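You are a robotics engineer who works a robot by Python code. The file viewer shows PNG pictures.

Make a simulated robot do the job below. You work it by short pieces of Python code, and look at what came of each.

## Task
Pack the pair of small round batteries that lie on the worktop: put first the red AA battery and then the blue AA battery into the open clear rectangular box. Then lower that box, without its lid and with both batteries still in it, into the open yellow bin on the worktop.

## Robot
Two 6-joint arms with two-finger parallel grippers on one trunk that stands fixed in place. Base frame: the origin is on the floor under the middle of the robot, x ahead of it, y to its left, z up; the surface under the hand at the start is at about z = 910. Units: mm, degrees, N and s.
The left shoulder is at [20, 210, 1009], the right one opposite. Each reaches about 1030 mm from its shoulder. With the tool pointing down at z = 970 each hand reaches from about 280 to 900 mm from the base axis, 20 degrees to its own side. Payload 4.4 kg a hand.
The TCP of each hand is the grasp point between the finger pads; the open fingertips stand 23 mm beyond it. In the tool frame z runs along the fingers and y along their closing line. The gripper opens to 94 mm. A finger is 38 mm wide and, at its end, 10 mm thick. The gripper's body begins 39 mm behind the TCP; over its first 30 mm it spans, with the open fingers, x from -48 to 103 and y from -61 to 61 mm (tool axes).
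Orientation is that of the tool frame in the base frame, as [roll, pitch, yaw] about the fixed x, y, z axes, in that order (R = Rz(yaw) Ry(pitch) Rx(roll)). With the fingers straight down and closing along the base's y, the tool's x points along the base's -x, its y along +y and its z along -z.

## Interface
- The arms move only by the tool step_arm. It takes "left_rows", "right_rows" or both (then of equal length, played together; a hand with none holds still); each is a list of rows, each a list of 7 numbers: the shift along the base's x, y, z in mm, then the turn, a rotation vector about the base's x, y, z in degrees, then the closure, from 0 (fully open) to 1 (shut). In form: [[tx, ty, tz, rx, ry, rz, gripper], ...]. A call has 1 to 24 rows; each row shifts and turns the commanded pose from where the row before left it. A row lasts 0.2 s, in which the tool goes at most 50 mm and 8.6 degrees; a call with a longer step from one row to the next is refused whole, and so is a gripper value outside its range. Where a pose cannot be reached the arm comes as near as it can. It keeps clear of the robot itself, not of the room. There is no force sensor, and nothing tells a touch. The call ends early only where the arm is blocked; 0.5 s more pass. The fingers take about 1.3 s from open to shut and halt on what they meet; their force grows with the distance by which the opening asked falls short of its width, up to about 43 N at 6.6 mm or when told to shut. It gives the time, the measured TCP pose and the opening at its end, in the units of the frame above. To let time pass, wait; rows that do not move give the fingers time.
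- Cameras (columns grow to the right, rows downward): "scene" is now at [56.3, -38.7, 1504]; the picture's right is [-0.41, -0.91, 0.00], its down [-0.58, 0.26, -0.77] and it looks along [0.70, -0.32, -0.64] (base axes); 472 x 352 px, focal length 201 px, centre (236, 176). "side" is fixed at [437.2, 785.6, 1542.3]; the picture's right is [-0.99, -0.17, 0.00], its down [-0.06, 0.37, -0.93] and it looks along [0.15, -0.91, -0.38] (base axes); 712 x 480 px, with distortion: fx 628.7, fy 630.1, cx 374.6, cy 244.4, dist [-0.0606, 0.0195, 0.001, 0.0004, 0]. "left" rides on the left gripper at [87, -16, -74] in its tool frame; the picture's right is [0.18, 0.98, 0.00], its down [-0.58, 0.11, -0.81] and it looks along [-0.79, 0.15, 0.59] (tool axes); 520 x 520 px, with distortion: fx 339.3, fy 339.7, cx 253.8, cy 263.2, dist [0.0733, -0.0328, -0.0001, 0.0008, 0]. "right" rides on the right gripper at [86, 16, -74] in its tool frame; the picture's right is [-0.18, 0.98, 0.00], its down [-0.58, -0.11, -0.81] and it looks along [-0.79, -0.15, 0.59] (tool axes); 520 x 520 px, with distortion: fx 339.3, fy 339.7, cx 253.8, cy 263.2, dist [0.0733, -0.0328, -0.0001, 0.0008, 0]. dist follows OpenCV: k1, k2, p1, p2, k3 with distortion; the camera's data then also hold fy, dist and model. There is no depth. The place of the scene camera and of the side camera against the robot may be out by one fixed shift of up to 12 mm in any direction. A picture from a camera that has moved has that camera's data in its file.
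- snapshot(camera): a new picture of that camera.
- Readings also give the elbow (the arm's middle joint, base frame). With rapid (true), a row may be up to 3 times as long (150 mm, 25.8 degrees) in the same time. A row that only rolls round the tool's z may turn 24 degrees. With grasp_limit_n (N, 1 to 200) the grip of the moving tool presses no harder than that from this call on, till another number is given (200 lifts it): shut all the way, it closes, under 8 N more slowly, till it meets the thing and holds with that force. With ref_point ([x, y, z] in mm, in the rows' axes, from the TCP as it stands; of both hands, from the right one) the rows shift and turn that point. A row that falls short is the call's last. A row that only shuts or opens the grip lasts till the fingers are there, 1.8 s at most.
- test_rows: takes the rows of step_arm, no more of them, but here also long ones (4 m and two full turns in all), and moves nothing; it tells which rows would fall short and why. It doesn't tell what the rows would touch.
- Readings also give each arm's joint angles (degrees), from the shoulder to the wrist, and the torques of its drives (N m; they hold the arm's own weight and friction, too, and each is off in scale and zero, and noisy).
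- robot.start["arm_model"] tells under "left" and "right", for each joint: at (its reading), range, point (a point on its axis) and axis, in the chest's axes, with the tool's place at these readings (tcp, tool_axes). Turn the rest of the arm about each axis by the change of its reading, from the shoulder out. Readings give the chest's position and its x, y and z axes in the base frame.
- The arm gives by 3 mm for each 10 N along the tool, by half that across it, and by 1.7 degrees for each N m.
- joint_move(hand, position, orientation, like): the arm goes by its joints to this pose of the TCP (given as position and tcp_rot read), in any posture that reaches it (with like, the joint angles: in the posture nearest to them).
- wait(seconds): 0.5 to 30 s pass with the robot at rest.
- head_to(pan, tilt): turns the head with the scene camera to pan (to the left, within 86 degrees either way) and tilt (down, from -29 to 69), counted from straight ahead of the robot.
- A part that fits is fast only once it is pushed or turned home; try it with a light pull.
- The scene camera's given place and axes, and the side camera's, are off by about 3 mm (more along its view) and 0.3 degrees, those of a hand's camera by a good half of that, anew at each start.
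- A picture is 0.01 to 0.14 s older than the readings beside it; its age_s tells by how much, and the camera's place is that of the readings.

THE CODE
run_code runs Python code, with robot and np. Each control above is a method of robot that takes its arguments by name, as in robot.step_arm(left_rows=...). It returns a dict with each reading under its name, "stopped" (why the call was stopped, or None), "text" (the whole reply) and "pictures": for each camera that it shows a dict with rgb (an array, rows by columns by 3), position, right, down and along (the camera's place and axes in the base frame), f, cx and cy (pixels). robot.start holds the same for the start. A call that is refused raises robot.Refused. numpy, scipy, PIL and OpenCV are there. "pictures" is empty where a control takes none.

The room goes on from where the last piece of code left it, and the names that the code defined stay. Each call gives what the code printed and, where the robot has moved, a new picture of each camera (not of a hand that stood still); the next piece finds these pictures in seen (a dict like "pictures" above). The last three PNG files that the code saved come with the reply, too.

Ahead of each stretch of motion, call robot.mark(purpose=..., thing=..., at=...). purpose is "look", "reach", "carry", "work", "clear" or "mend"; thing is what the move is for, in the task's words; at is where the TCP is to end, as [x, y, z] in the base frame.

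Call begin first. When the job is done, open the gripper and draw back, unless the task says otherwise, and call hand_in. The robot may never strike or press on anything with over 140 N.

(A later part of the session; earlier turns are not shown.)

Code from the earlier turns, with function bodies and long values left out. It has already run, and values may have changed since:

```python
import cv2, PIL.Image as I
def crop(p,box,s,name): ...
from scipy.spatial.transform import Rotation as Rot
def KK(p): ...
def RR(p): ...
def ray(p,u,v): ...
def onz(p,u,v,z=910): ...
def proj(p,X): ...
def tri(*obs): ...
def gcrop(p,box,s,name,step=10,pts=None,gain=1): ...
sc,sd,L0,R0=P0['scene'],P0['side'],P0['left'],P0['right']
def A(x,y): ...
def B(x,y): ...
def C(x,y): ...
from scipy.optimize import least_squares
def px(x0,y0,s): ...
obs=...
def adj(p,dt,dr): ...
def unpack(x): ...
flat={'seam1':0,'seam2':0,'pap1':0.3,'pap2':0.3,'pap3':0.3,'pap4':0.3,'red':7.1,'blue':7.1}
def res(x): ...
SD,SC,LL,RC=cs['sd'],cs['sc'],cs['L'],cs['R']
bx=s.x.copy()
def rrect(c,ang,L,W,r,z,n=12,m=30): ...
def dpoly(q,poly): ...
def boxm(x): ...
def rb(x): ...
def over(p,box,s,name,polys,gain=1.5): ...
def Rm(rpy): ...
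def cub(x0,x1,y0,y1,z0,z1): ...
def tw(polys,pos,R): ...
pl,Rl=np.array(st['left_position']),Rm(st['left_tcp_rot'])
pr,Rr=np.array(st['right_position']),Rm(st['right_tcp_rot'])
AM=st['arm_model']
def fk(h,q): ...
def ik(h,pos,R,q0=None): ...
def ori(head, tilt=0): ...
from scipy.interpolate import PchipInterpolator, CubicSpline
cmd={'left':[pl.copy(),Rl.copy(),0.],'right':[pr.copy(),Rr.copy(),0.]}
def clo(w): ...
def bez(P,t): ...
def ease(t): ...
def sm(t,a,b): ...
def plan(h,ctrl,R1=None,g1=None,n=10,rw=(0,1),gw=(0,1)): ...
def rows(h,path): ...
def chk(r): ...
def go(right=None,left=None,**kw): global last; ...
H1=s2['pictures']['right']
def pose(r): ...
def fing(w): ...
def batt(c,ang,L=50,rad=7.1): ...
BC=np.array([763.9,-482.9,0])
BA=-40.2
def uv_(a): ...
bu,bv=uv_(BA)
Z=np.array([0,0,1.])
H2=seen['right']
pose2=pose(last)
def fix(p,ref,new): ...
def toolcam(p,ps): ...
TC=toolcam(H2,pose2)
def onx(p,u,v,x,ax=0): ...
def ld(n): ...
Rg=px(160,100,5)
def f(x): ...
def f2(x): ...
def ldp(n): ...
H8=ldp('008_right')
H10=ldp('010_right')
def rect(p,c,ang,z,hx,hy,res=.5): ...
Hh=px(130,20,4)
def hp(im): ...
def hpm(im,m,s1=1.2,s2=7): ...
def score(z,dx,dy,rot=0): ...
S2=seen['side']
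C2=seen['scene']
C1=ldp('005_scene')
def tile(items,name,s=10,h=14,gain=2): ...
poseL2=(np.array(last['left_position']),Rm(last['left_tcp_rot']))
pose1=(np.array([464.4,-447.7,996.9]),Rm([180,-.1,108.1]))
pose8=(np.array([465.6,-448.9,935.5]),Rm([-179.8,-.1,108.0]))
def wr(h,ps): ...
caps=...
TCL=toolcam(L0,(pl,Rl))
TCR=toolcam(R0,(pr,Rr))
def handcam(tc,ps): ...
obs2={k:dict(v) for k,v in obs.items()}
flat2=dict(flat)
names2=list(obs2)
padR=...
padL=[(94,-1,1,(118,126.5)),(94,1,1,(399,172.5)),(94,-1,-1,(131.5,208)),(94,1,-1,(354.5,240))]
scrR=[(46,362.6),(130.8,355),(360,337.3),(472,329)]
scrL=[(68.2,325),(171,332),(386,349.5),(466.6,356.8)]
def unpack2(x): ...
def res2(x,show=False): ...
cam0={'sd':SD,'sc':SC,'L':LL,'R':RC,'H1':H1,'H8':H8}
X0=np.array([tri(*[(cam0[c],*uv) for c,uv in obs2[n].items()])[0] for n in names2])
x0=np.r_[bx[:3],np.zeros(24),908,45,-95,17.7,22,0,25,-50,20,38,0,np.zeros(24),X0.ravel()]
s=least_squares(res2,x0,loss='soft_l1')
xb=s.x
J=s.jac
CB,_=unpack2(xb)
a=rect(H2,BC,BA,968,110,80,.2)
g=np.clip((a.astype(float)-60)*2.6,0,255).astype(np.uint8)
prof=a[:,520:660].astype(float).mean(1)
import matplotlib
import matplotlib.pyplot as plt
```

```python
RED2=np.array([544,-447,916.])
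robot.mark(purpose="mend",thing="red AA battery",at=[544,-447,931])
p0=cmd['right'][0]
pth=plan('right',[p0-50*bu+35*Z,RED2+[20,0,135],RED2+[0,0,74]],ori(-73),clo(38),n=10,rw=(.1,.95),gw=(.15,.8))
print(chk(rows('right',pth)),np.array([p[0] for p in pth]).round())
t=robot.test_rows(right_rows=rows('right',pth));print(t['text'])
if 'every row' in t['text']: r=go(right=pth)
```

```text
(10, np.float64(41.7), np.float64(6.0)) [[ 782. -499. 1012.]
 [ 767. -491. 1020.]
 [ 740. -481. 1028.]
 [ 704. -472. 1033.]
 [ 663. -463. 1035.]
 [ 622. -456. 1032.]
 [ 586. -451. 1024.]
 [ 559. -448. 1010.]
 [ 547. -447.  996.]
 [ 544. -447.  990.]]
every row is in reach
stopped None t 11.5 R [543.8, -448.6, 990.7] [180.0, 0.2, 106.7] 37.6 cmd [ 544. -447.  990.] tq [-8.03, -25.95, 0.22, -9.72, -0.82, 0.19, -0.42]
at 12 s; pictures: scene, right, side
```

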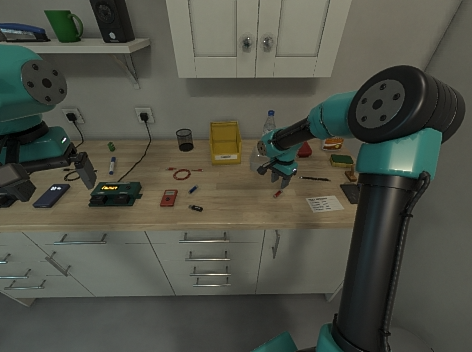

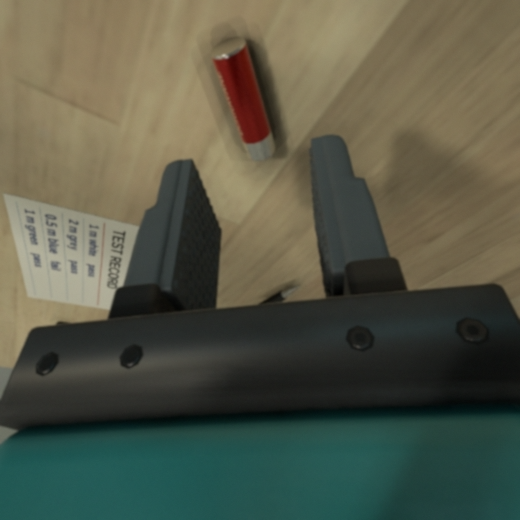

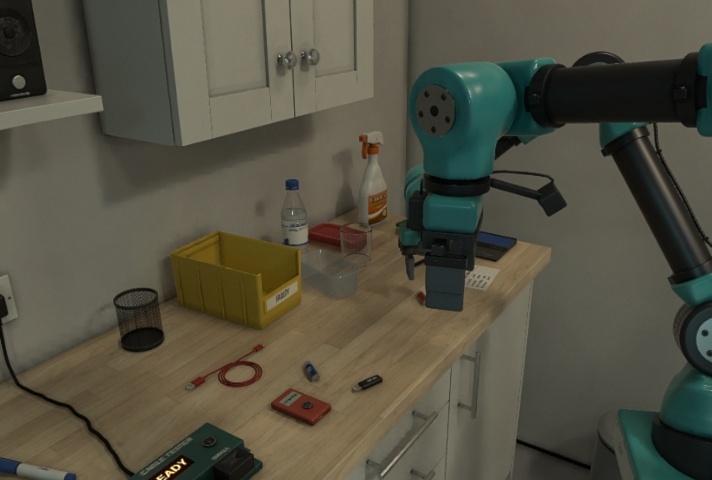

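```python
H3=seen['right'];pose3=pose(last)
TR=CB['tr']
def hc(p,ps):
    # mean of the two noisy readings of the camera's place, with the fitted mount error
    q=handcam(TR,ps); q['rgb']=p['rgb']
    nom=np.array([85.4,15.5,-74.5]); alt=p['position']+ps[1]@(TR['position']-nom)
    q['position']=(q['position']+alt)/2; return q
H3c=hc(H3,pose3)
gcrop(H3,(190,20,300,180),6,'a.png',gain=1.6)
gcrop(H3,(0,170,150,320),6,'b.png',gain=1.3)
print(TR['position'],toolcam(H3,pose3)['position'])
```

```text
[ 84.86545639  13.79826851 -74.16411818] [ 84.39223656  17.4622898  -74.69503895]
at 12 s; pictures: a.png, b.png
```

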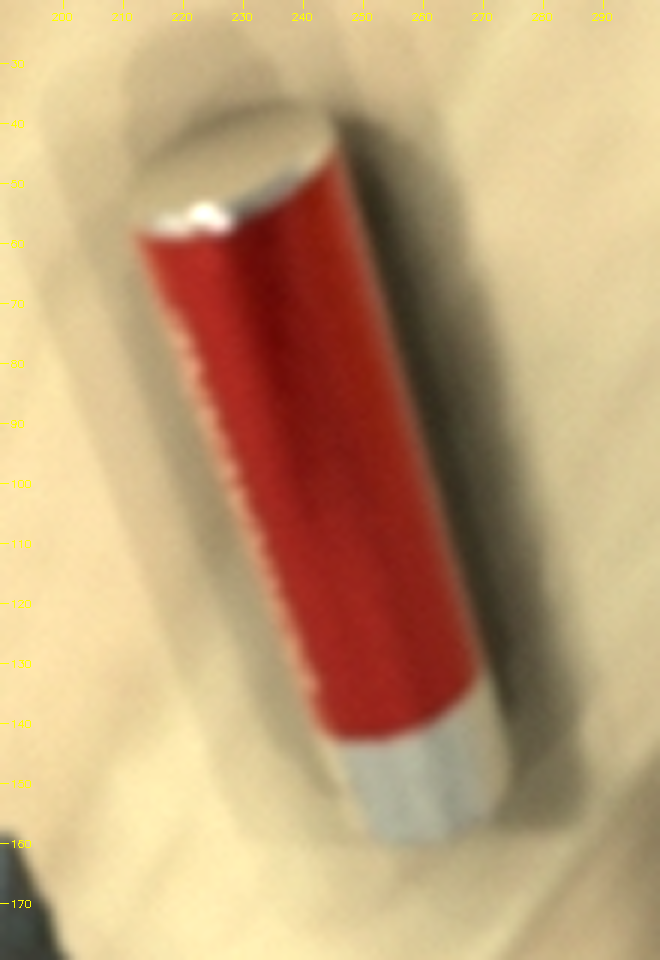

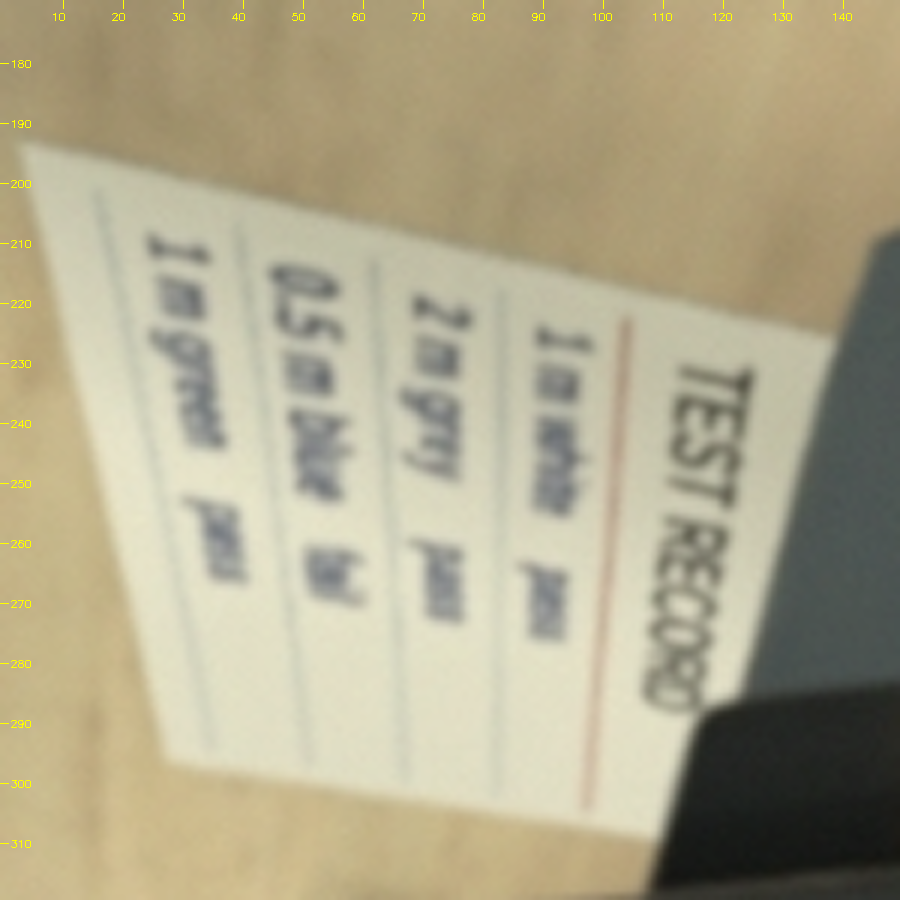

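```python
Pa=px(190,20,6);Pb=px(0,170,6)
H1c=hc(H1,pose1);H8c=hc(H8,pose8);H2c=hc(H2,pose2)
print(tri((H1c,*Hh(388,824)),(H3c,*Pb(626,317))),tri((H1c,*Hh(449,853)),(H3c,*Pb(753,372))))
for n,uv in (('pap4',Pb(18,141)),('pap3',Pb(166,764))):
    print(n,tri((H3c,*uv),(CB['sd'],*obs[n]['sd']),(CB['sc'],*obs[n]['sc'])),tri((H3c,*uv),(SD,*obs[n]['sd']),(SC,*obs[n]['sc'])))
for z in (914,916,918,920):
    a=onz(H3c,*Pa(232,168),z);b=onz(H3c,*Pa(428,785),z)
    print(z,((a+b)/2).round(1),np.linalg.norm(b-a).round(1),np.degrees(np.arctan2(*(b-a)[1::-1])).round(1))
```

```text
(array([ 455. , -535.6,  912.7]), [0.1, 0.1]) (array([ 466.3, -543.6,  911.7]), [0.7, 0.7])
pap4 (array([ 403.4, -517.8,  911.5]), [0.2, 0.4, 0.2]) (array([ 404. , -517.3,  910.2]), [1.7, 1.6, 0.5])
pap3 (array([ 368.5, -637.8,  912.4]), [0.4, 0.3, 0.2]) (array([ 369. , -637.3,  911.4]), [1.6, 1.3, 0.4])
914 [ 539.6 -447.7  914. ] 48.9 -67.6
916 [ 539.5 -446.6  916. ] 48.3 -67.6
918 [ 539.4 -445.5  918. ] 47.6 -67.6
920 [ 539.3 -444.3  920. ] 47.0 -67.6
at 12 s; pictures: none, as the robot has not moved
```

```python
m=np.zeros((520,520),np.uint8)
cv2.fillPoly(m,[np.array([(35,10),(510,10),(510,110),(360,100),(200,95),(150,150),(120,250),(100,300),(30,310)])],255)
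def hpg(p):
    g=np.log(cv2.cvtColor(p['rgb'],cv2.COLOR_RGB2GRAY).astype(np.float32)+5); return cv2.GaussianBlur(g,(0,0),1.5)-cv2.GaussianBlur(g,(0,0),8)
a,b=hpg(H8),hpg(H10)
W=np.eye(3,dtype=np.float32)
cc,W=cv2.findTransformECC(a,b,W,cv2.MOTION_HOMOGRAPHY,(3,200,1e-6),m,1);print(cc,W)
ys,xs=np.nonzero(m[::20,::20]);q=np.c_[xs,ys]*20.
q2=cv2.perspectiveTransform(q[None],W.astype(float))[0]
X=np.array([onz(H8c,*k,911) for k in q])
def f(x): return (proj(adj(H8c,x[:3],x[3:]),X)-q2).ravel()
s=least_squares(lambda x:np.r_[f(x),x[3:]*10],np.zeros(6));print(s.x.round(2),s.fun.std())
```

```text
0.9836619370624368 [[ 9.9926299e-01 -6.8253535e-04 -2.6387888e-01]
 [ 7.6134637e-04  9.9891829e-01  1.2916281e+00]
 [-8.8794040e-06 -3.5644007e-08  1.0000000e+00]]
[ 0.08 -0.02 -0.68  0.04  0.1   0.02] 0.10422843782563941
at 12 s; pictures: none, as the robot has not moved
```

```python
robot.mark(purpose="mend",thing="red AA battery",at=[539.5,-446,933])
off=(pose3[0]+H3['position']-pose3[1]@np.array([85.4,15.5,-74.5]))/2-cmd['right'][0];print(off)
T=np.array([539.4,-445.2,931.3])
pth=plan('right',[T+25*Z,T],ori(-67.6),g1=clo(30),n=6,rw=(0,.7))
r=go(right=pth);H4=r['pictures']['right'];pose4=pose(r)
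print(H4['position']-pose4[1]@np.array([85.4,15.5,-74.5]))
gcrop(H4,(160,100,370,290),5,'a.png',gain=1.8)
```

```text
[ 0.88445967 -1.80035795  0.79927776]
stopped None t 13.7 R [538.6, -447.2, 932.1] [-180.0, -0.1, 112.6] 29.8 cmd [ 539.4 -445.2  931.3] tq [-6.6, -24.41, -1.07, -6.92, -0.47, 0.02, -0.42]
Traceback (most recent call last):
  File "code30", line 6, in <module>
    r=go(right=pth);H4=r['pictures']['right'];pose4=pose(r)
                       ~~~~~~~~~~~~~^^^^^^^^^
KeyError: 'right'
at 14 s; pictures: scene, right, side
```

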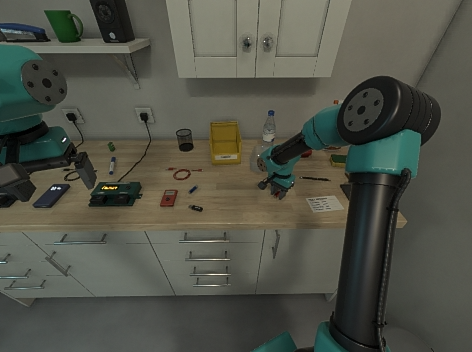

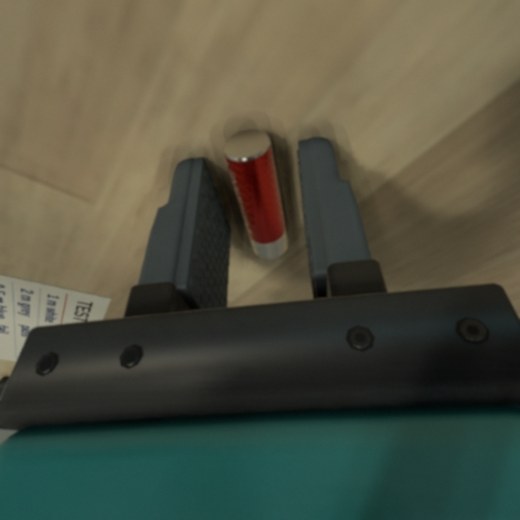

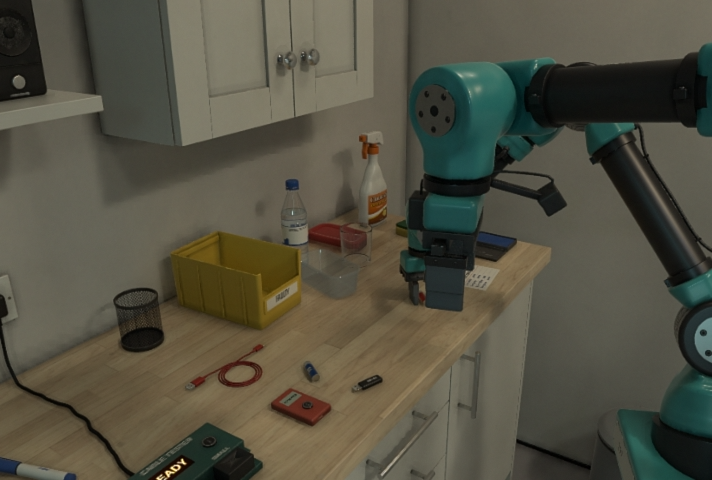

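```python
H4=seen['right'];pose4=pose(last)
print(H4['position']-pose4[1]@np.array([85.4,15.5,-74.5]))
gcrop(H4,(160,100,370,290),5,'a.png',gain=1.8)
gcrop(seen['side'],(395,275,440,315),22,'b.png',5,gain=1.8)
H4c=hc(H4,pose4)
gcrop(H4,(0,260,150,370),6,'c.png',gain=1.3)
```

```text
[ 539.05904345 -446.77856774  932.55106243]
at 14 s; pictures: a.png, b.png, c.png
```

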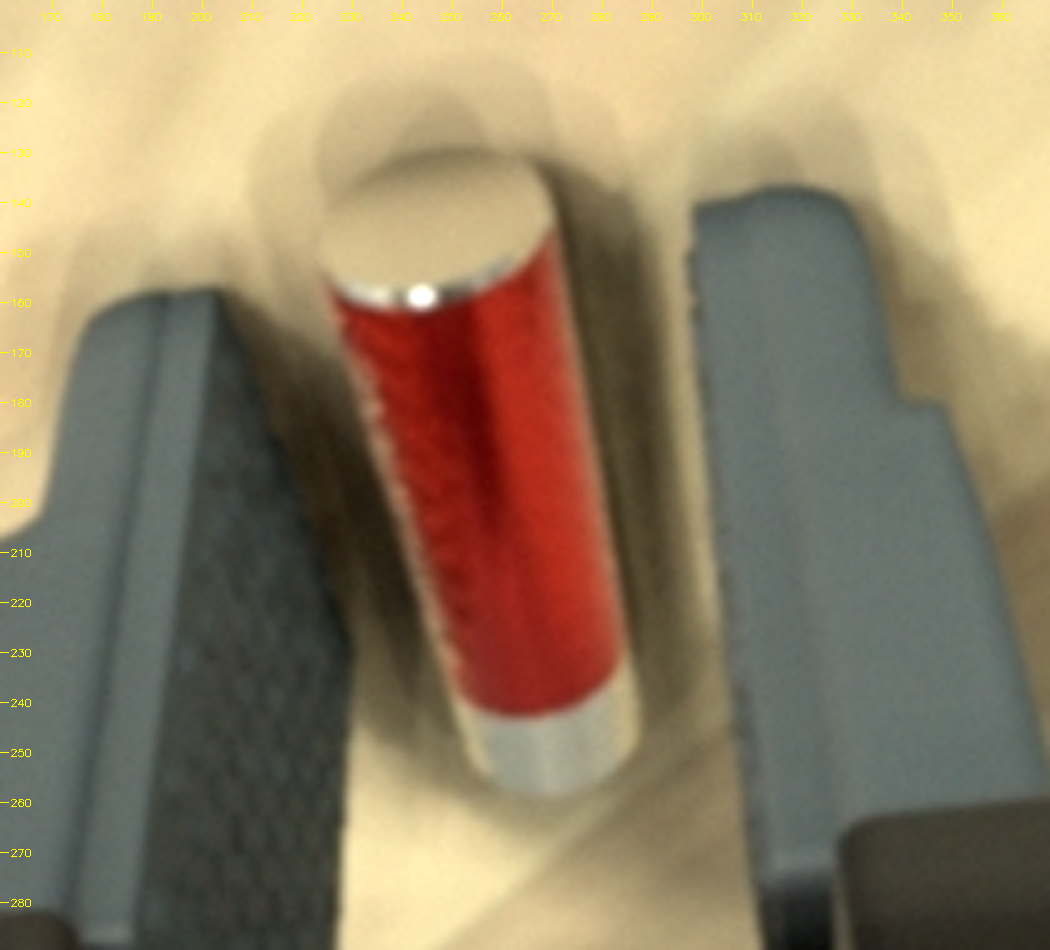

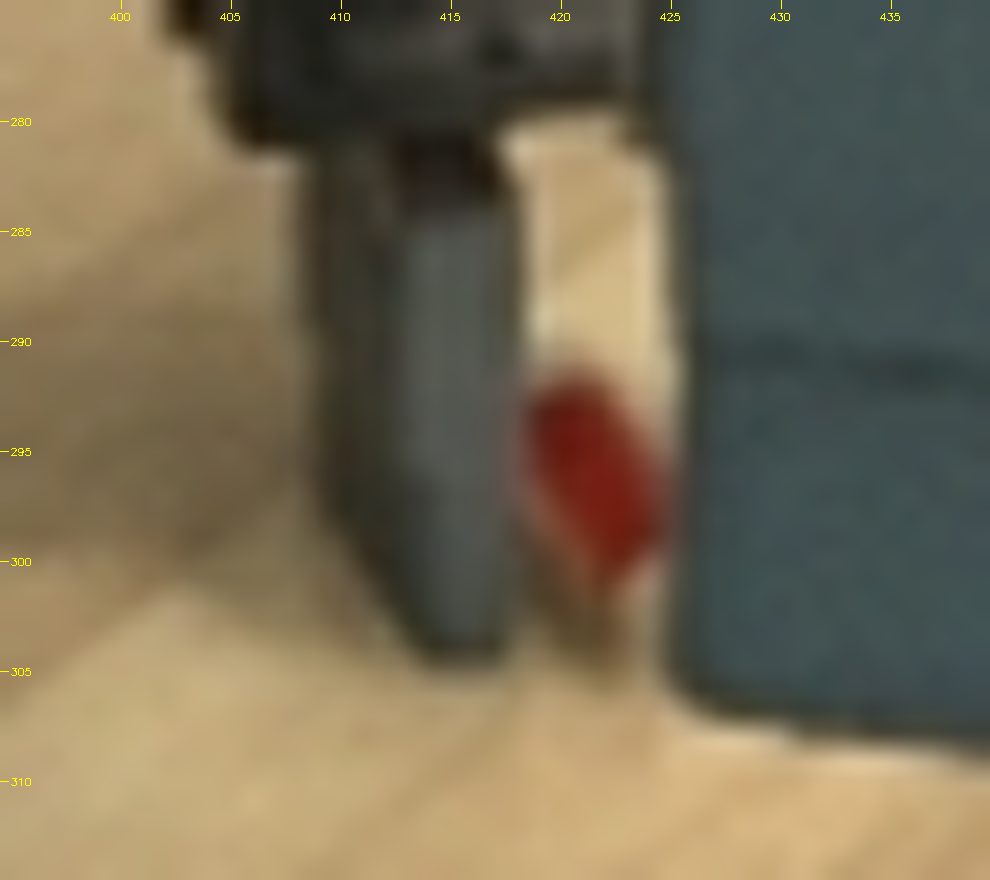

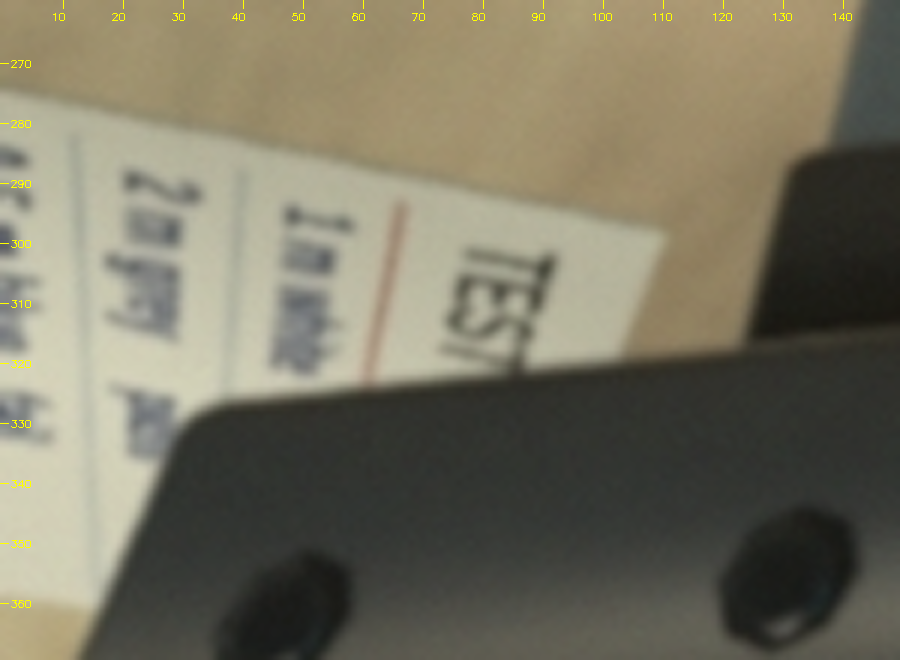

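```python
robot.mark(purpose="mend",thing="red AA battery",at=[539,-446,932])
c=cmd['right']
r=go(right=[(c[0]+[0,0,.3],c[1],clo(22)),(c[0]+[0,0,.3],c[1],1.0)],grasp_limit_n=38)
```

```text
stopped None t 14.7 R [538.7, -446.8, 932.1] [-180.0, -0.1, 112.7] 12.8 cmd [ 539.4 -445.2  931.6] tq [-6.84, -23.58, -0.26, -6.27, -0.78, -0.29, -0.41]
at 15 s; pictures: scene, right, side
```

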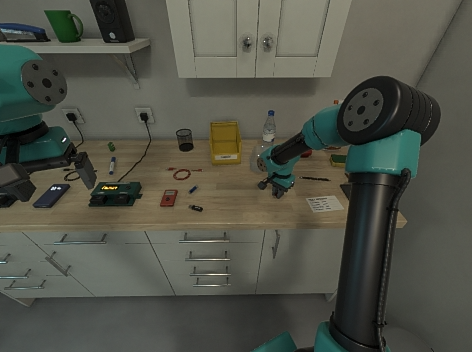

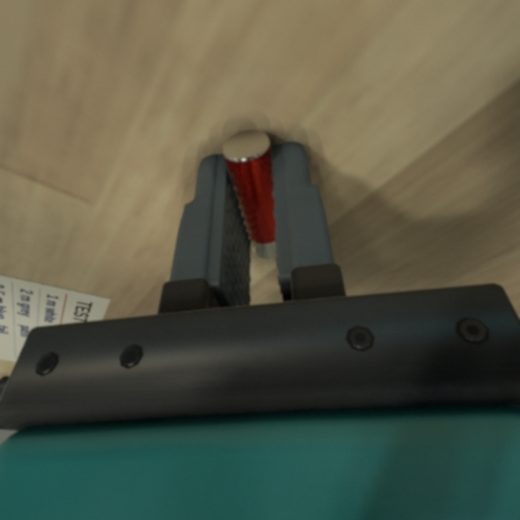

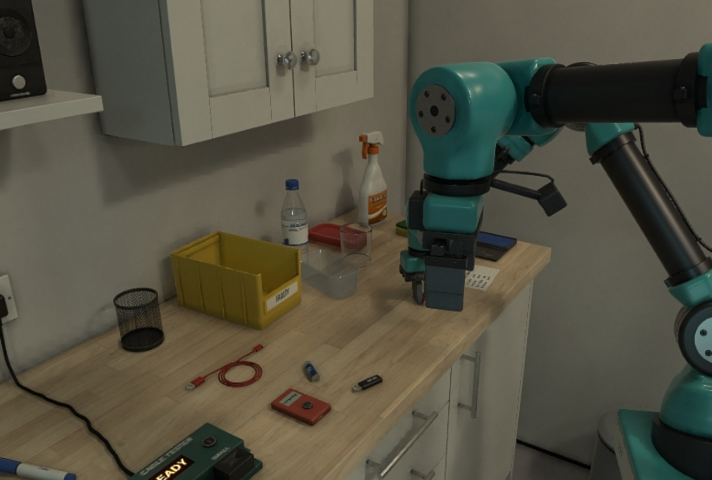

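```python
H5=seen['right']
T=BC+30*bu
robot.mark(purpose="carry",thing="red AA battery",at=(T+936*Z).round().tolist())
p0=cmd['right'][0]
pth=plan('right',[p0+25*Z,p0+[12,-2,40]],n=5)
r=go(right=pth)
H6=robot.snapshot(camera='right')['pictures']['right']
I.fromarray(np.hstack([cv2.resize(p['rgb'][110:290,180:330],None,fx=4,fy=4,interpolation=cv2.INTER_CUBIC) for p in (H5,H6)])).save('a.png')
```

```text
stopped None t 16.0 R [552.0, -446.7, 970.6] [-180.0, -0.1, 112.6] 12.7 cmd [ 551.4 -447.2  971.6] tq [-8.14, -26.71, -1.14, -7.69, -0.81, 0.0, -0.5]
at 16 s; pictures: scene, right, side, a.png
```

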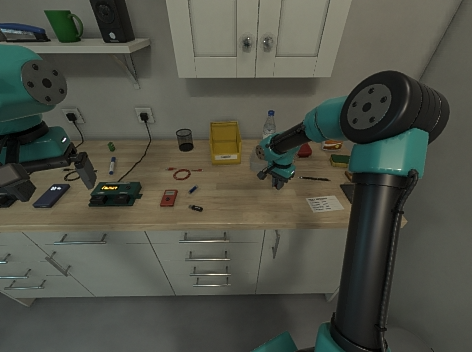

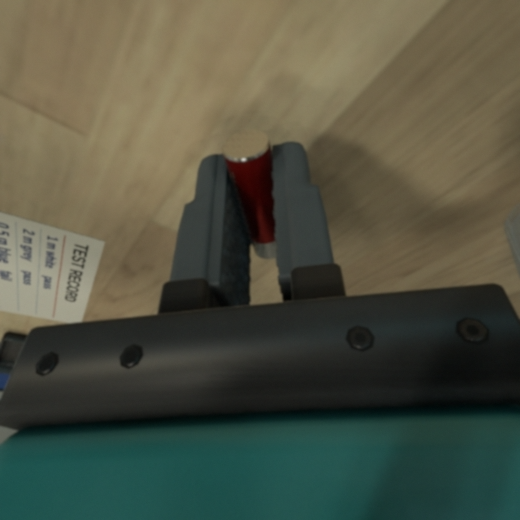

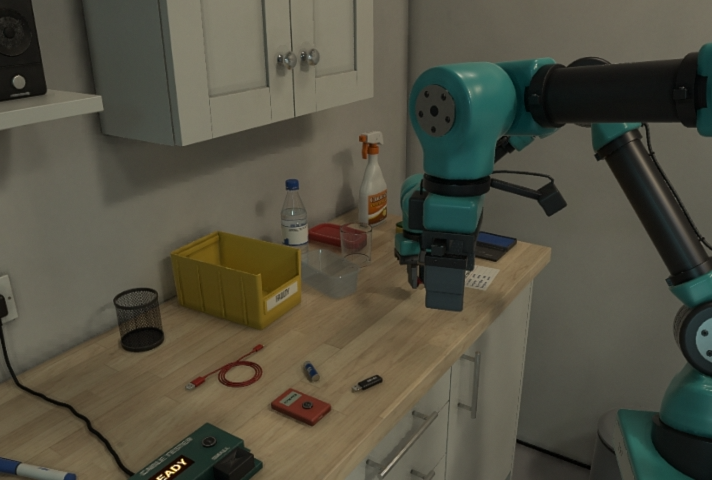

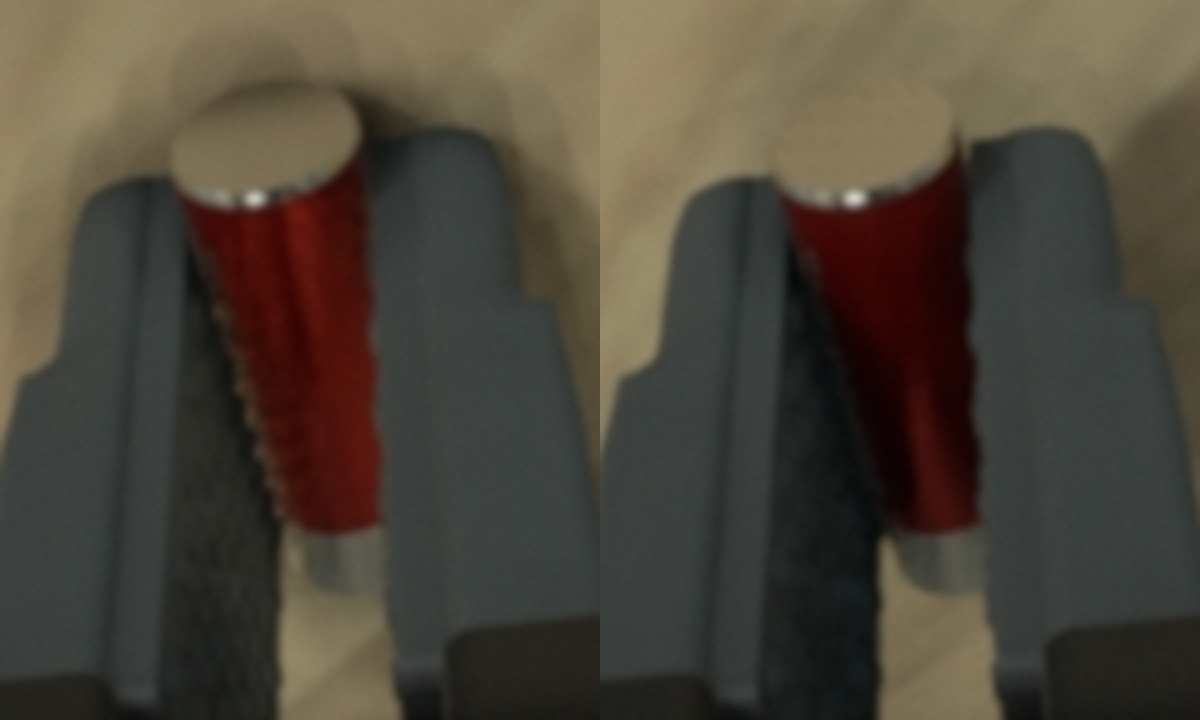

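```python
T=BC+28*bu-1.5*bv
p0=cmd['right'][0]
pth=plan('right',[p0+[35,-5,55],T-70*bu+1062*Z,T+1008*Z],ori(BA),n=12,rw=(0,.9))
print(chk(rows('right',pth)),np.array([p[0] for p in pth]).round())
t=robot.test_rows(right_rows=rows('right',pth));print(t['text'])
if 'every row' in t['text']: r=go(right=pth)
```

```text
(12, np.float64(34.4), np.float64(4.0)) [[ 554. -448.  975.]
 [ 563. -449.  985.]
 [ 579. -450.  999.]
 [ 603. -452. 1012.]
 [ 633. -456. 1024.]
 [ 666. -460. 1032.]
 [ 699. -467. 1035.]
 [ 730. -475. 1033.]
 [ 755. -485. 1026.]
 [ 772. -493. 1018.]
 [ 781. -500. 1011.]
 [ 784. -502. 1008.]]
every row is in reach
stopped None t 19.0 R [785.5, -502.8, 1008.7] [-180.0, 0.0, 139.8] 12.7 cmd [ 784.3 -502.1 1008. ] tq [-13.57, -39.92, -1.5, -11.03, -1.14, 0.03, -0.36]
at 19 s; pictures: scene, right, side
```

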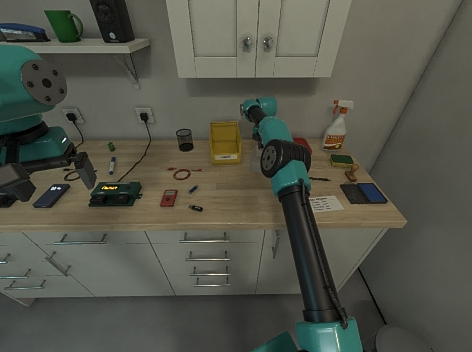

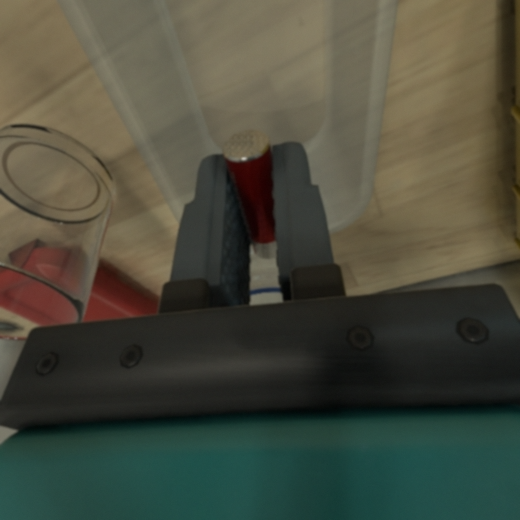

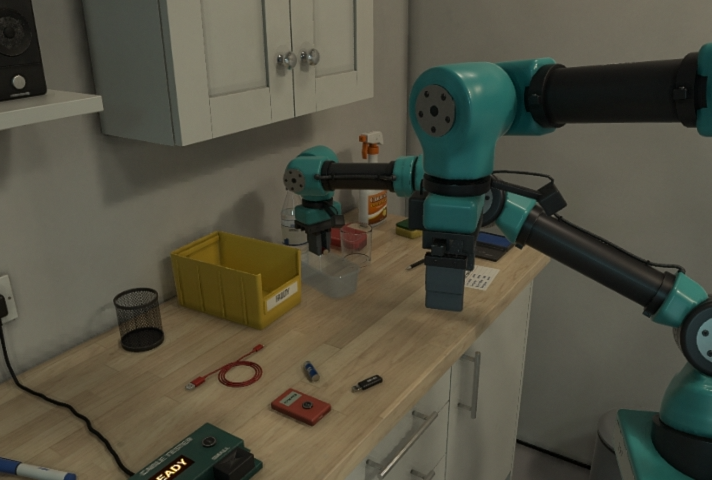

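```python
H7=seen['right'];pose7=pose(last);H7c=hc(H7,pose7)
pth=plan('right',[T+934.8*Z],n=6)
r=go(right=pth)
```

```text
stopped None t 20.5 R [785.8, -502.1, 937.1] [-180.0, 0.0, 139.8] 12.7 cmd [ 784.3 -502.1  934.8] tq [-11.56, -39.04, -1.45, -9.7, -0.85, 0.16, -0.4]
at 21 s; pictures: scene, right, side
```

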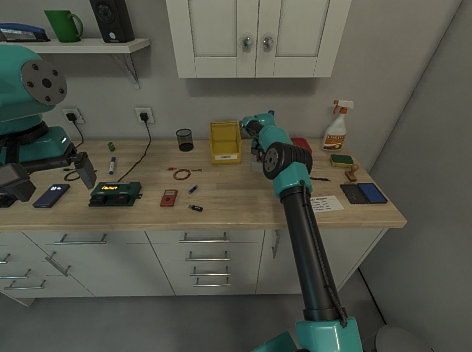

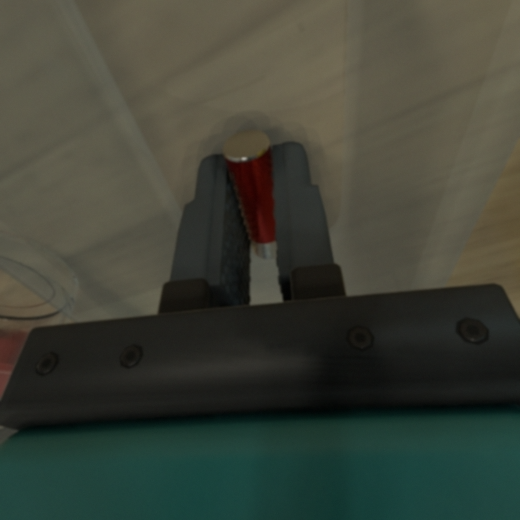

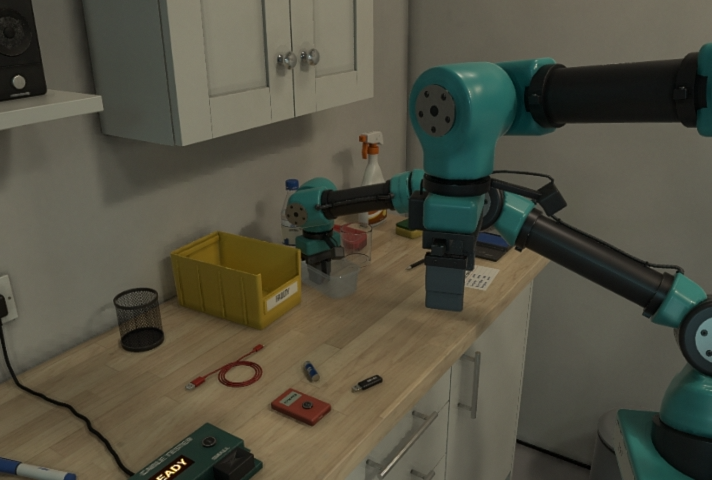

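```python
H9=seen['right'];pose9=pose(last);H9c=hc(H9,pose9)
print(H9['position']-pose9[1]@np.array([85.4,15.5,-74.5]),H7['position']-pose7[1]@np.array([85.4,15.5,-74.5]))
def enh(im,lo=None,hi=None):
    f=cv2.GaussianBlur(im.astype(np.float32),(0,0),1.2); ratio=f[...,2]/(f[...,0]+1)
    return np.clip((ratio-.5)*600,0,255).astype(np.uint8)
I.fromarray(cv2.resize(np.hstack([enh(H9['rgb'][:340]),enh(H7['rgb'][:340])]),None,fx=1.4,fy=1.4)).save('a.png')
gcrop(H9,(0,0,520,340),2,'b.png',20,gain=2)
```

```text
[ 786.02358669 -501.66092498  936.9       ] [ 784.92358669 -503.36092498 1009.        ]
at 21 s; pictures: a.png, b.png
```

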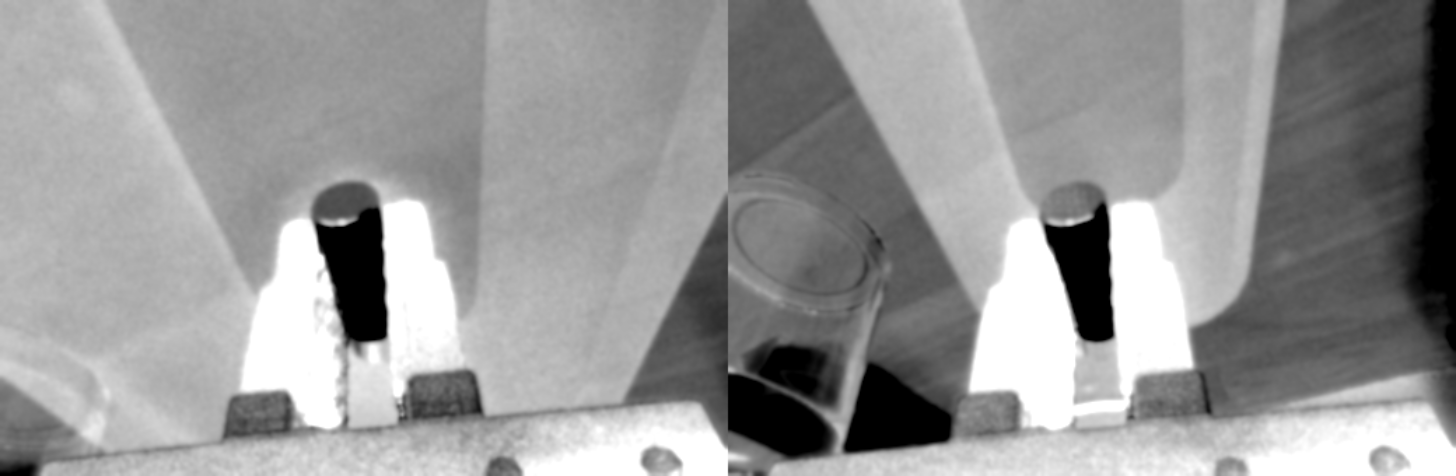

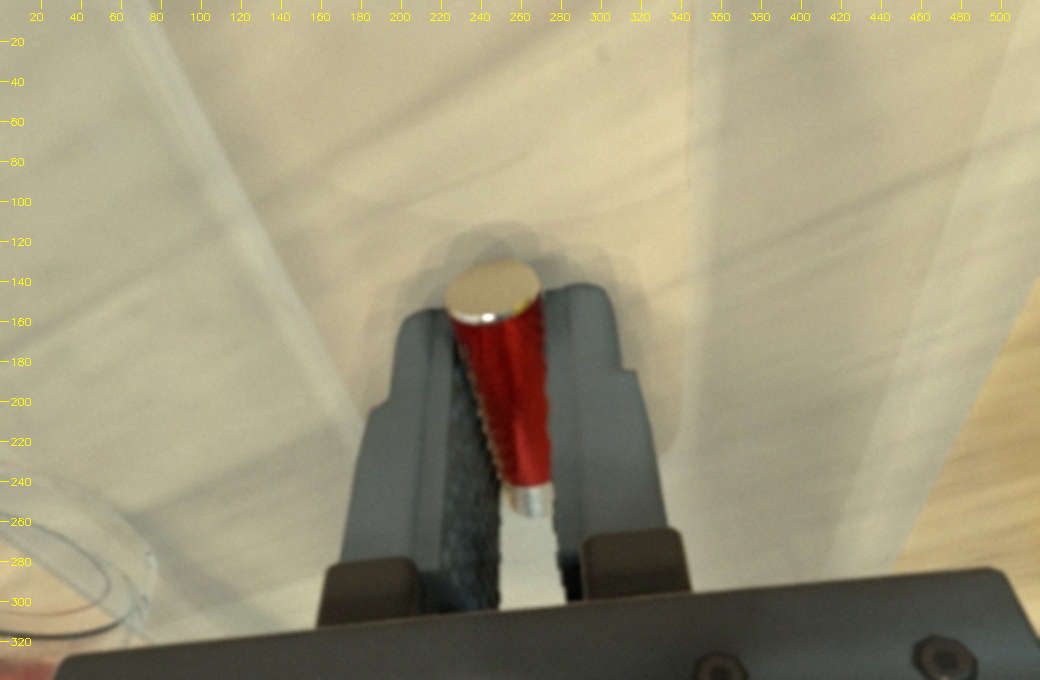

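```python
def ratio(p):
    f=cv2.GaussianBlur(p['rgb'].astype(np.float32),(0,0),1.2); return f[...,2]/(f[...,0]+1)
def edge(p,v,u0,u1,sgn):
    r_=ratio(p)[v-1:v+2].mean(0); g=np.gradient(r_)[u0:u1]*sgn; k=int(g.argmax()); k=min(max(k,1),len(g)-2)
    return u0+k+.5*(g[k-1]-g[k+1])/(g[k-1]-2*g[k]+g[k+1]),v
def line_edges(p,a,b,sgn,n=8,w=7):
    out=[]
    for t in np.linspace(0,1,n):
        u=a[0]+(b[0]-a[0])*t;v=int(a[1]+(b[1]-a[1])*t);out.append(edge(p,v,max(0,int(u-w)),min(519,int(u+w)),sgn))
    return out
E={'9R':(H9c,line_edges(H9,(510,155),(450,275),-1)),'9L':(H9c,line_edges(H9,(10,264),(50,294),1)),
'7R':(H7c,line_edges(H7,(397,5),(375,170),-1)),'7L':(H7c,line_edges(H7,(59,5),(160,190),1)),
'2R':(H2c,line_edges(H2,(396,5),(374,170),-1)),'2L':(H2c,line_edges(H2,(54,5),(158,190),1))}
for z in (964,966,968,970,972):
    d={}
    for k,(p,pts) in E.items():
        X=np.array([onz(p,*q,z) for q in pts])-BC; d[k]=(X@bv).mean()
        if z==968: print(k,(X@bv).round(1),(X@bu).round()[[0,-1]])
    print(z,[(n,round(d[n+'R']-d[n+'L'],1),round((d[n+'R']+d[n+'L'])/2,1)) for n in '972'])
```

```text
964 [('9', np.float64(99.7), np.float64(-2.5)), ('7', np.float64(94.9), np.float64(-1.8)), ('2', np.float64(95.4), np.float64(-3.0))]
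966 [('9', np.float64(95.4), np.float64(-1.8)), ('7', np.float64(93.3), np.float64(-1.6)), ('2', np.float64(93.8), np.float64(-2.8))]
9R [44.5 44.5 44.5 44.5 44.4 44.5 44.5 44.5] [-17.  14.]
9L [-46.7 -46.9 -48.2 -45.2 -46.2 -46.8 -46.1 -47.9] [-7.  5.]
7R [44.6 44.6 44.5 44.6 44.6 44.5 44.4 44.4] [-13.  44.]
7L [-47.2 -47.2 -47.3 -47.1 -47.3 -47.1 -47.3 -47.2] [-30.  37.]
2R [43.6 43.7 43.6 43.6 43.6 43.6 43.5 43.6] [-12.  45.]
2L [-48.8 -48.7 -48.6 -48.5 -48.6 -48.6 -48.5 -48.5] [-29.  38.]
968 [('9', np.float64(91.2), np.float64(-1.1)), ('7', np.float64(91.7), np.float64(-1.3)), ('2', np.float64(92.2), np.float64(-2.5))]
970 [('9', np.float64(87.0), np.float64(-0.5)), ('7', np.float64(90.1), np.float64(-1.1)), ('2', np.float64(90.6), np.float64(-2.2))]
972 [('9', np.float64(82.8), np.float64(0.2)), ('7', np.float64(88.5), np.float64(-0.9)), ('2', np.float64(89.0), np.float64(-2.0))]
at 21 s; pictures: none, as the robot has not moved
```

```python
def gridbox(x0,x1,y0,y1,z0,z1,st=6):
    f=lambda a,b:np.linspace(a,b,max(2,int(np.ceil((b-a)/st))+1))
    P=np.array(np.meshgrid(f(x0,x1),f(y0,y1),f(z0,z1))).reshape(3,-1).T
    on=(P[:,0]==x0)|(P[:,0]==x1)|(P[:,1]==y0)|(P[:,1]==y1)|(P[:,2]==z0)|(P[:,2]==z1);return P[on]
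camc=gridbox(-14,14,-14,14,-27,1)@np.array([[-.18,.98,0],[-.58,-.11,-.81],[-.79,-.15,.59]])+[86,16,-74]
def parts(w):
    fi=np.vstack([gridbox(-19,19,w/2,w/2+10,0,23),gridbox(-19,19,-w/2-10,-w/2,0,23),gridbox(-20,20,w/2,w/2+14,-39,0),gridbox(-20,20,-w/2-14,-w/2,-39,0)])
    return {'fing':fi,'body':np.vstack([gridbox(-26,26,-52,52,-92,-39),gridbox(-38,38,-38,38,-135,-92,10)]),'cam':np.vstack([camc,gridbox(35,85,0,20,-115,-85)])}
def sdbox(P,c,ang,hx,hy,z0,z1):
    u,v=uv_(ang);d=P-np.array([c[0],c[1],(z0+z1)/2]);q=np.abs(np.c_[d@u,d@v,d[:,2]])-[hx,hy,(z1-z0)/2]
    return np.linalg.norm(np.maximum(q,0),axis=1)+np.minimum(q.max(1),0)
def sdcyl(P,c,r,z0,z1):
    q=np.c_[np.linalg.norm(P[:,:2]-c,axis=1)-r,np.abs(P[:,2]-(z0+z1)/2)-(z1-z0)/2]
    return np.linalg.norm(np.maximum(q,0),axis=1)+np.minimum(q.max(1),0)
NC=np.array([929,-364.5,0]);NA=-18.5;nu,nv=uv_(NA)
def sdbin(P):
    L,W=116,75
    return np.min([sdbox(P,NC+nv*(W-2),NA,L,2.5,909,1035),sdbox(P,NC-nv*(W-2),NA,L,2.5,909,1035),sdbox(P,NC+nu*(L-7),NA,7,W,909,1035),sdbox(P,NC-nu*(L-2),NA,3,W,909,981),
      sdbox(P,NC-nu*(L-2)+nv*68,NA,3,7,909,1035),sdbox(P,NC-nu*(L-2)-nv*68,NA,3,7,909,1035)],axis=0)
cu,cv_=uv_(-23.5)
OB={'bin':sdbin,'bottle':lambda P:np.minimum(sdcyl(P,[867,-587],34,909,1075),sdcyl(P,[867,-587],20,909,1128)),'glass':lambda P:sdcyl(P,[722,-623],38,909,1002),
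 'cupb':lambda P:np.minimum(sdbox(P,np.array([815,-457.6,0])+cu*125,-23.5,125,305,1298,2000),sdbox(P,np.array([790,-443,0]),-23.5,15,60,1400,1440))}
def rimpts():
    r=rrect(BC,BA,168,92.5,28,968);return np.concatenate([np.linspace(a,b,12) for a,b in zip(r[:-1],r[1:])])
def clear(path,held=None,rim=True,h='right'):
    best={};q=np.array(last['right_joint angles']);qs=[]
    full=[tuple(cmd[h])]+list(path);seq=[]
    for a,b in zip(full[:-1],full[1:]):
        seq+=[((a[0]+b[0])/2,Rot.from_matrix([a[1],b[1]]).mean().as_matrix(),(a[2]+b[2])/2),b]
    for i,(p,R,g) in enumerate(seq):
        w=94*(1-g) if held is None else held[0]
        Pp={k:v@R.T+p for k,v in parts(w).items()}
        if held is not None and held[1] is not None: Pp['held']=held[1]@R.T+p
        q,e=ik(h,p,R,q);qs.append(q);pts=fk(h,q)[2];wc=p-177*R[:,2]
        fa=wc-pts[4];ax=np.cross(R[:,2],fa);ax/=np.linalg.norm(ax);ax*=np.sign(ax[1])
        arm=np.vstack([wc+np.linspace(-20,85,6)[:,None]*ax,np.linspace(wc+55*ax,pts[3]+55*ax,10)])
        for on,f in OB.items():
            for k,v in Pp.items():
                d=f(v).min()
                if d<best.get((k,on),(1e9,))[0]: best[k,on]=(d,i/2+.5)
            d=f(arm).min()-52
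            if d<best.get(('arm',on),(1e9,))[0]: best['arm',on]=(d,i/2+.5)
        if rim:
            rp=rimpts()
            for k,v in Pp.items():
                d=np.linalg.norm(v[:,None]-rp[None,::3],axis=2).min()
                if d<best.get((k,'rim'),(1e9,))[0]: best[k,'rim']=(d,i/2+.5)
    print({f'{a}-{b}':(round(float(d)),i) for (a,b),(d,i) in best.items() if d<45},'min elbow',np.array(qs)[:,3].min().round())
def spline(h,wps,ts,R1=None,g1=None,rw=(0,1),gw=(0,1)):
    p0,R0_,g0=cmd[h];R1=R0_ if R1 is None else R1;g1=g0 if g1 is None else g1
    S=CubicSpline([0]+list(ts),np.array([p0]+list(wps)),bc_type='clamped');rv=Rot.from_matrix(R1@R0_.T).as_rotvec();n=ts[-1]
    return [(S(i),Rot.from_rotvec(rv*sm(i/n,*rw)).as_matrix()@R0_,g0+(g1-g0)*sm(i/n,*gw)) for i in range(1,n+1)]
c=cmd['right'];Tr=c[0].copy()
robot.mark(purpose="carry",thing="red AA battery",at=(Tr-2*Z).round().tolist())
r=go(right=[(Tr-2.2*Z,c[1],1.0)])
robot.mark(purpose="clear",thing="red AA battery",at=(Tr-2*Z).round().tolist())
r=go(right=[(Tr-2.2*Z,c[1],clo(25))])
```

```text
stopped None t 21.2 R [787.1, -501.8, 936.9] [179.9, 0.0, 139.8] 12.7 cmd [ 784.3 -502.1  932.6] tq [-11.06, -34.72, -0.88, -8.66, -0.76, 0.08, -0.44]
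stopped None t 21.7 R [787.4, -501.6, 936.8] [179.9, 0.0, 139.9] 24.3 cmd [ 784.3 -502.1  932.6] tq [-9.1, -35.07, -0.82, -7.3, -0.76, -0.06, -0.39]
at 22 s; pictures: scene, right, side
```

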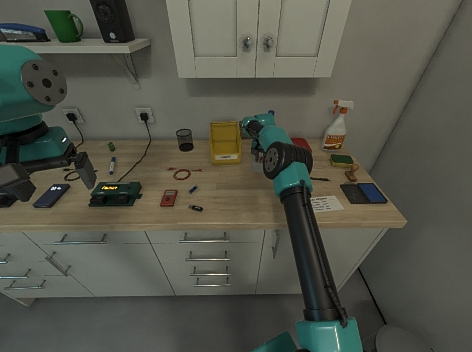

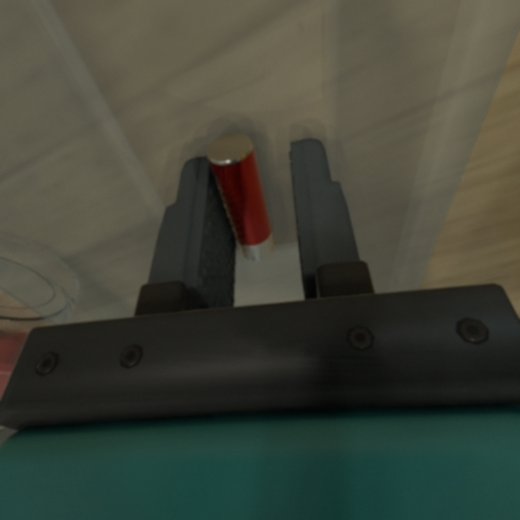

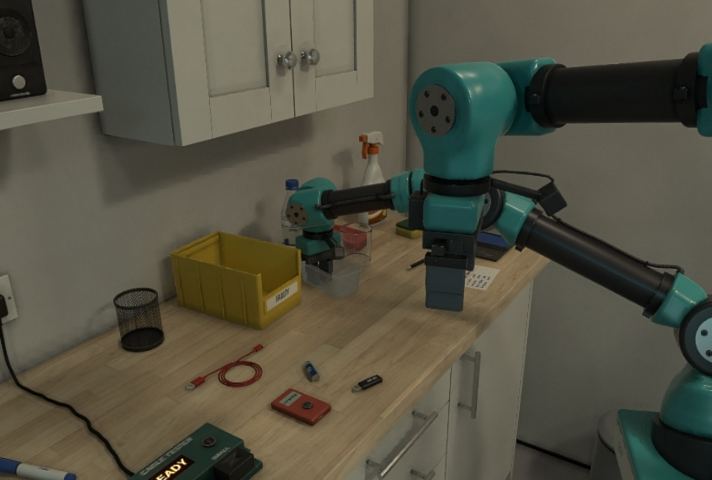

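```python
BLUE=np.array([709,-129,916.5])
p0=cmd['right'][0]
pth=spline('right',[p0+[-1,1,38],p0+[-22,20,95],np.array([700,-395,1060]),np.array([698,-220,1045]),BLUE+[0,0,74]],[2,4,7,11,16],ori(-53.2),clo(36),rw=(.3,.95),gw=(.35,.8))
print(chk(rows('right',pth)),np.array([p[0] for p in pth]).round());clear(pth)
print(robot.test_rows(right_rows=rows('right',pth))['text'])
```

```text
(16, np.float64(46.0), np.float64(1.9)) [[ 785. -502.  944.]
 [ 783. -501.  971.]
 [ 776. -495. 1001.]
 [ 762. -482. 1028.]
 [ 741. -461. 1045.]
 [ 718. -432. 1055.]
 [ 700. -395. 1060.]
 [ 691. -352. 1061.]
 [ 689. -306. 1059.]
 [ 693. -261. 1054.]
 [ 698. -220. 1045.]
 [ 702. -187. 1032.]
 [ 705. -161. 1018.]
 [ 708. -143. 1004.]
 [ 709. -132.  994.]
 [ 709. -129.  990.]]
{'body-bin': (39, 3.0), 'arm-bin': (30, 0.5), 'arm-bottle': (36, 0.5), 'body-glass': (43, 0.5), 'fing-rim': (18, 1.5), 'body-rim': (9, 0.5), 'cam-rim': (36, 0.5)} min elbow 40.0
every row is in reach
at 22 s; pictures: scene, side
```

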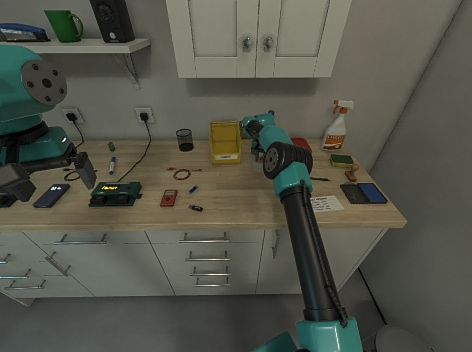

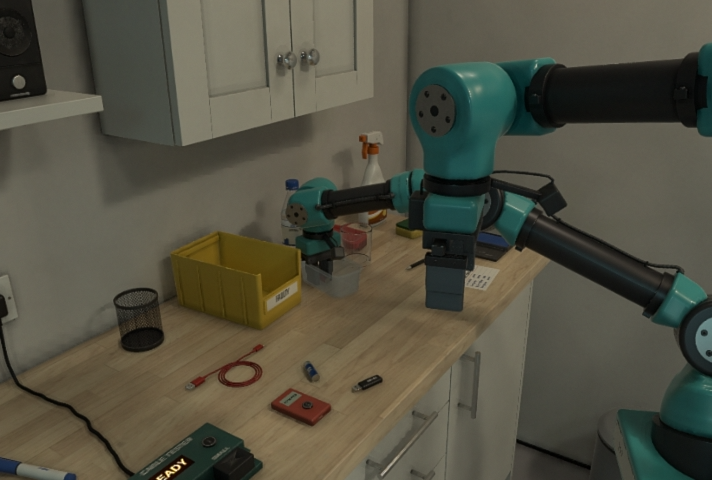

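```python
robot.mark(purpose="reach",thing="blue AA battery",at=[709,-129,933])
r=go(right=pth)
```

```text
stopped None t 25.3 R [708.5, -129.2, 991.9] [-179.8, 0.1, 126.9] 36.1 cmd [ 709.  -129.   990.5] tq [-10.69, -33.68, -0.84, -9.55, -1.12, -0.04, -0.37]
at 25 s; pictures: scene, right, side
```

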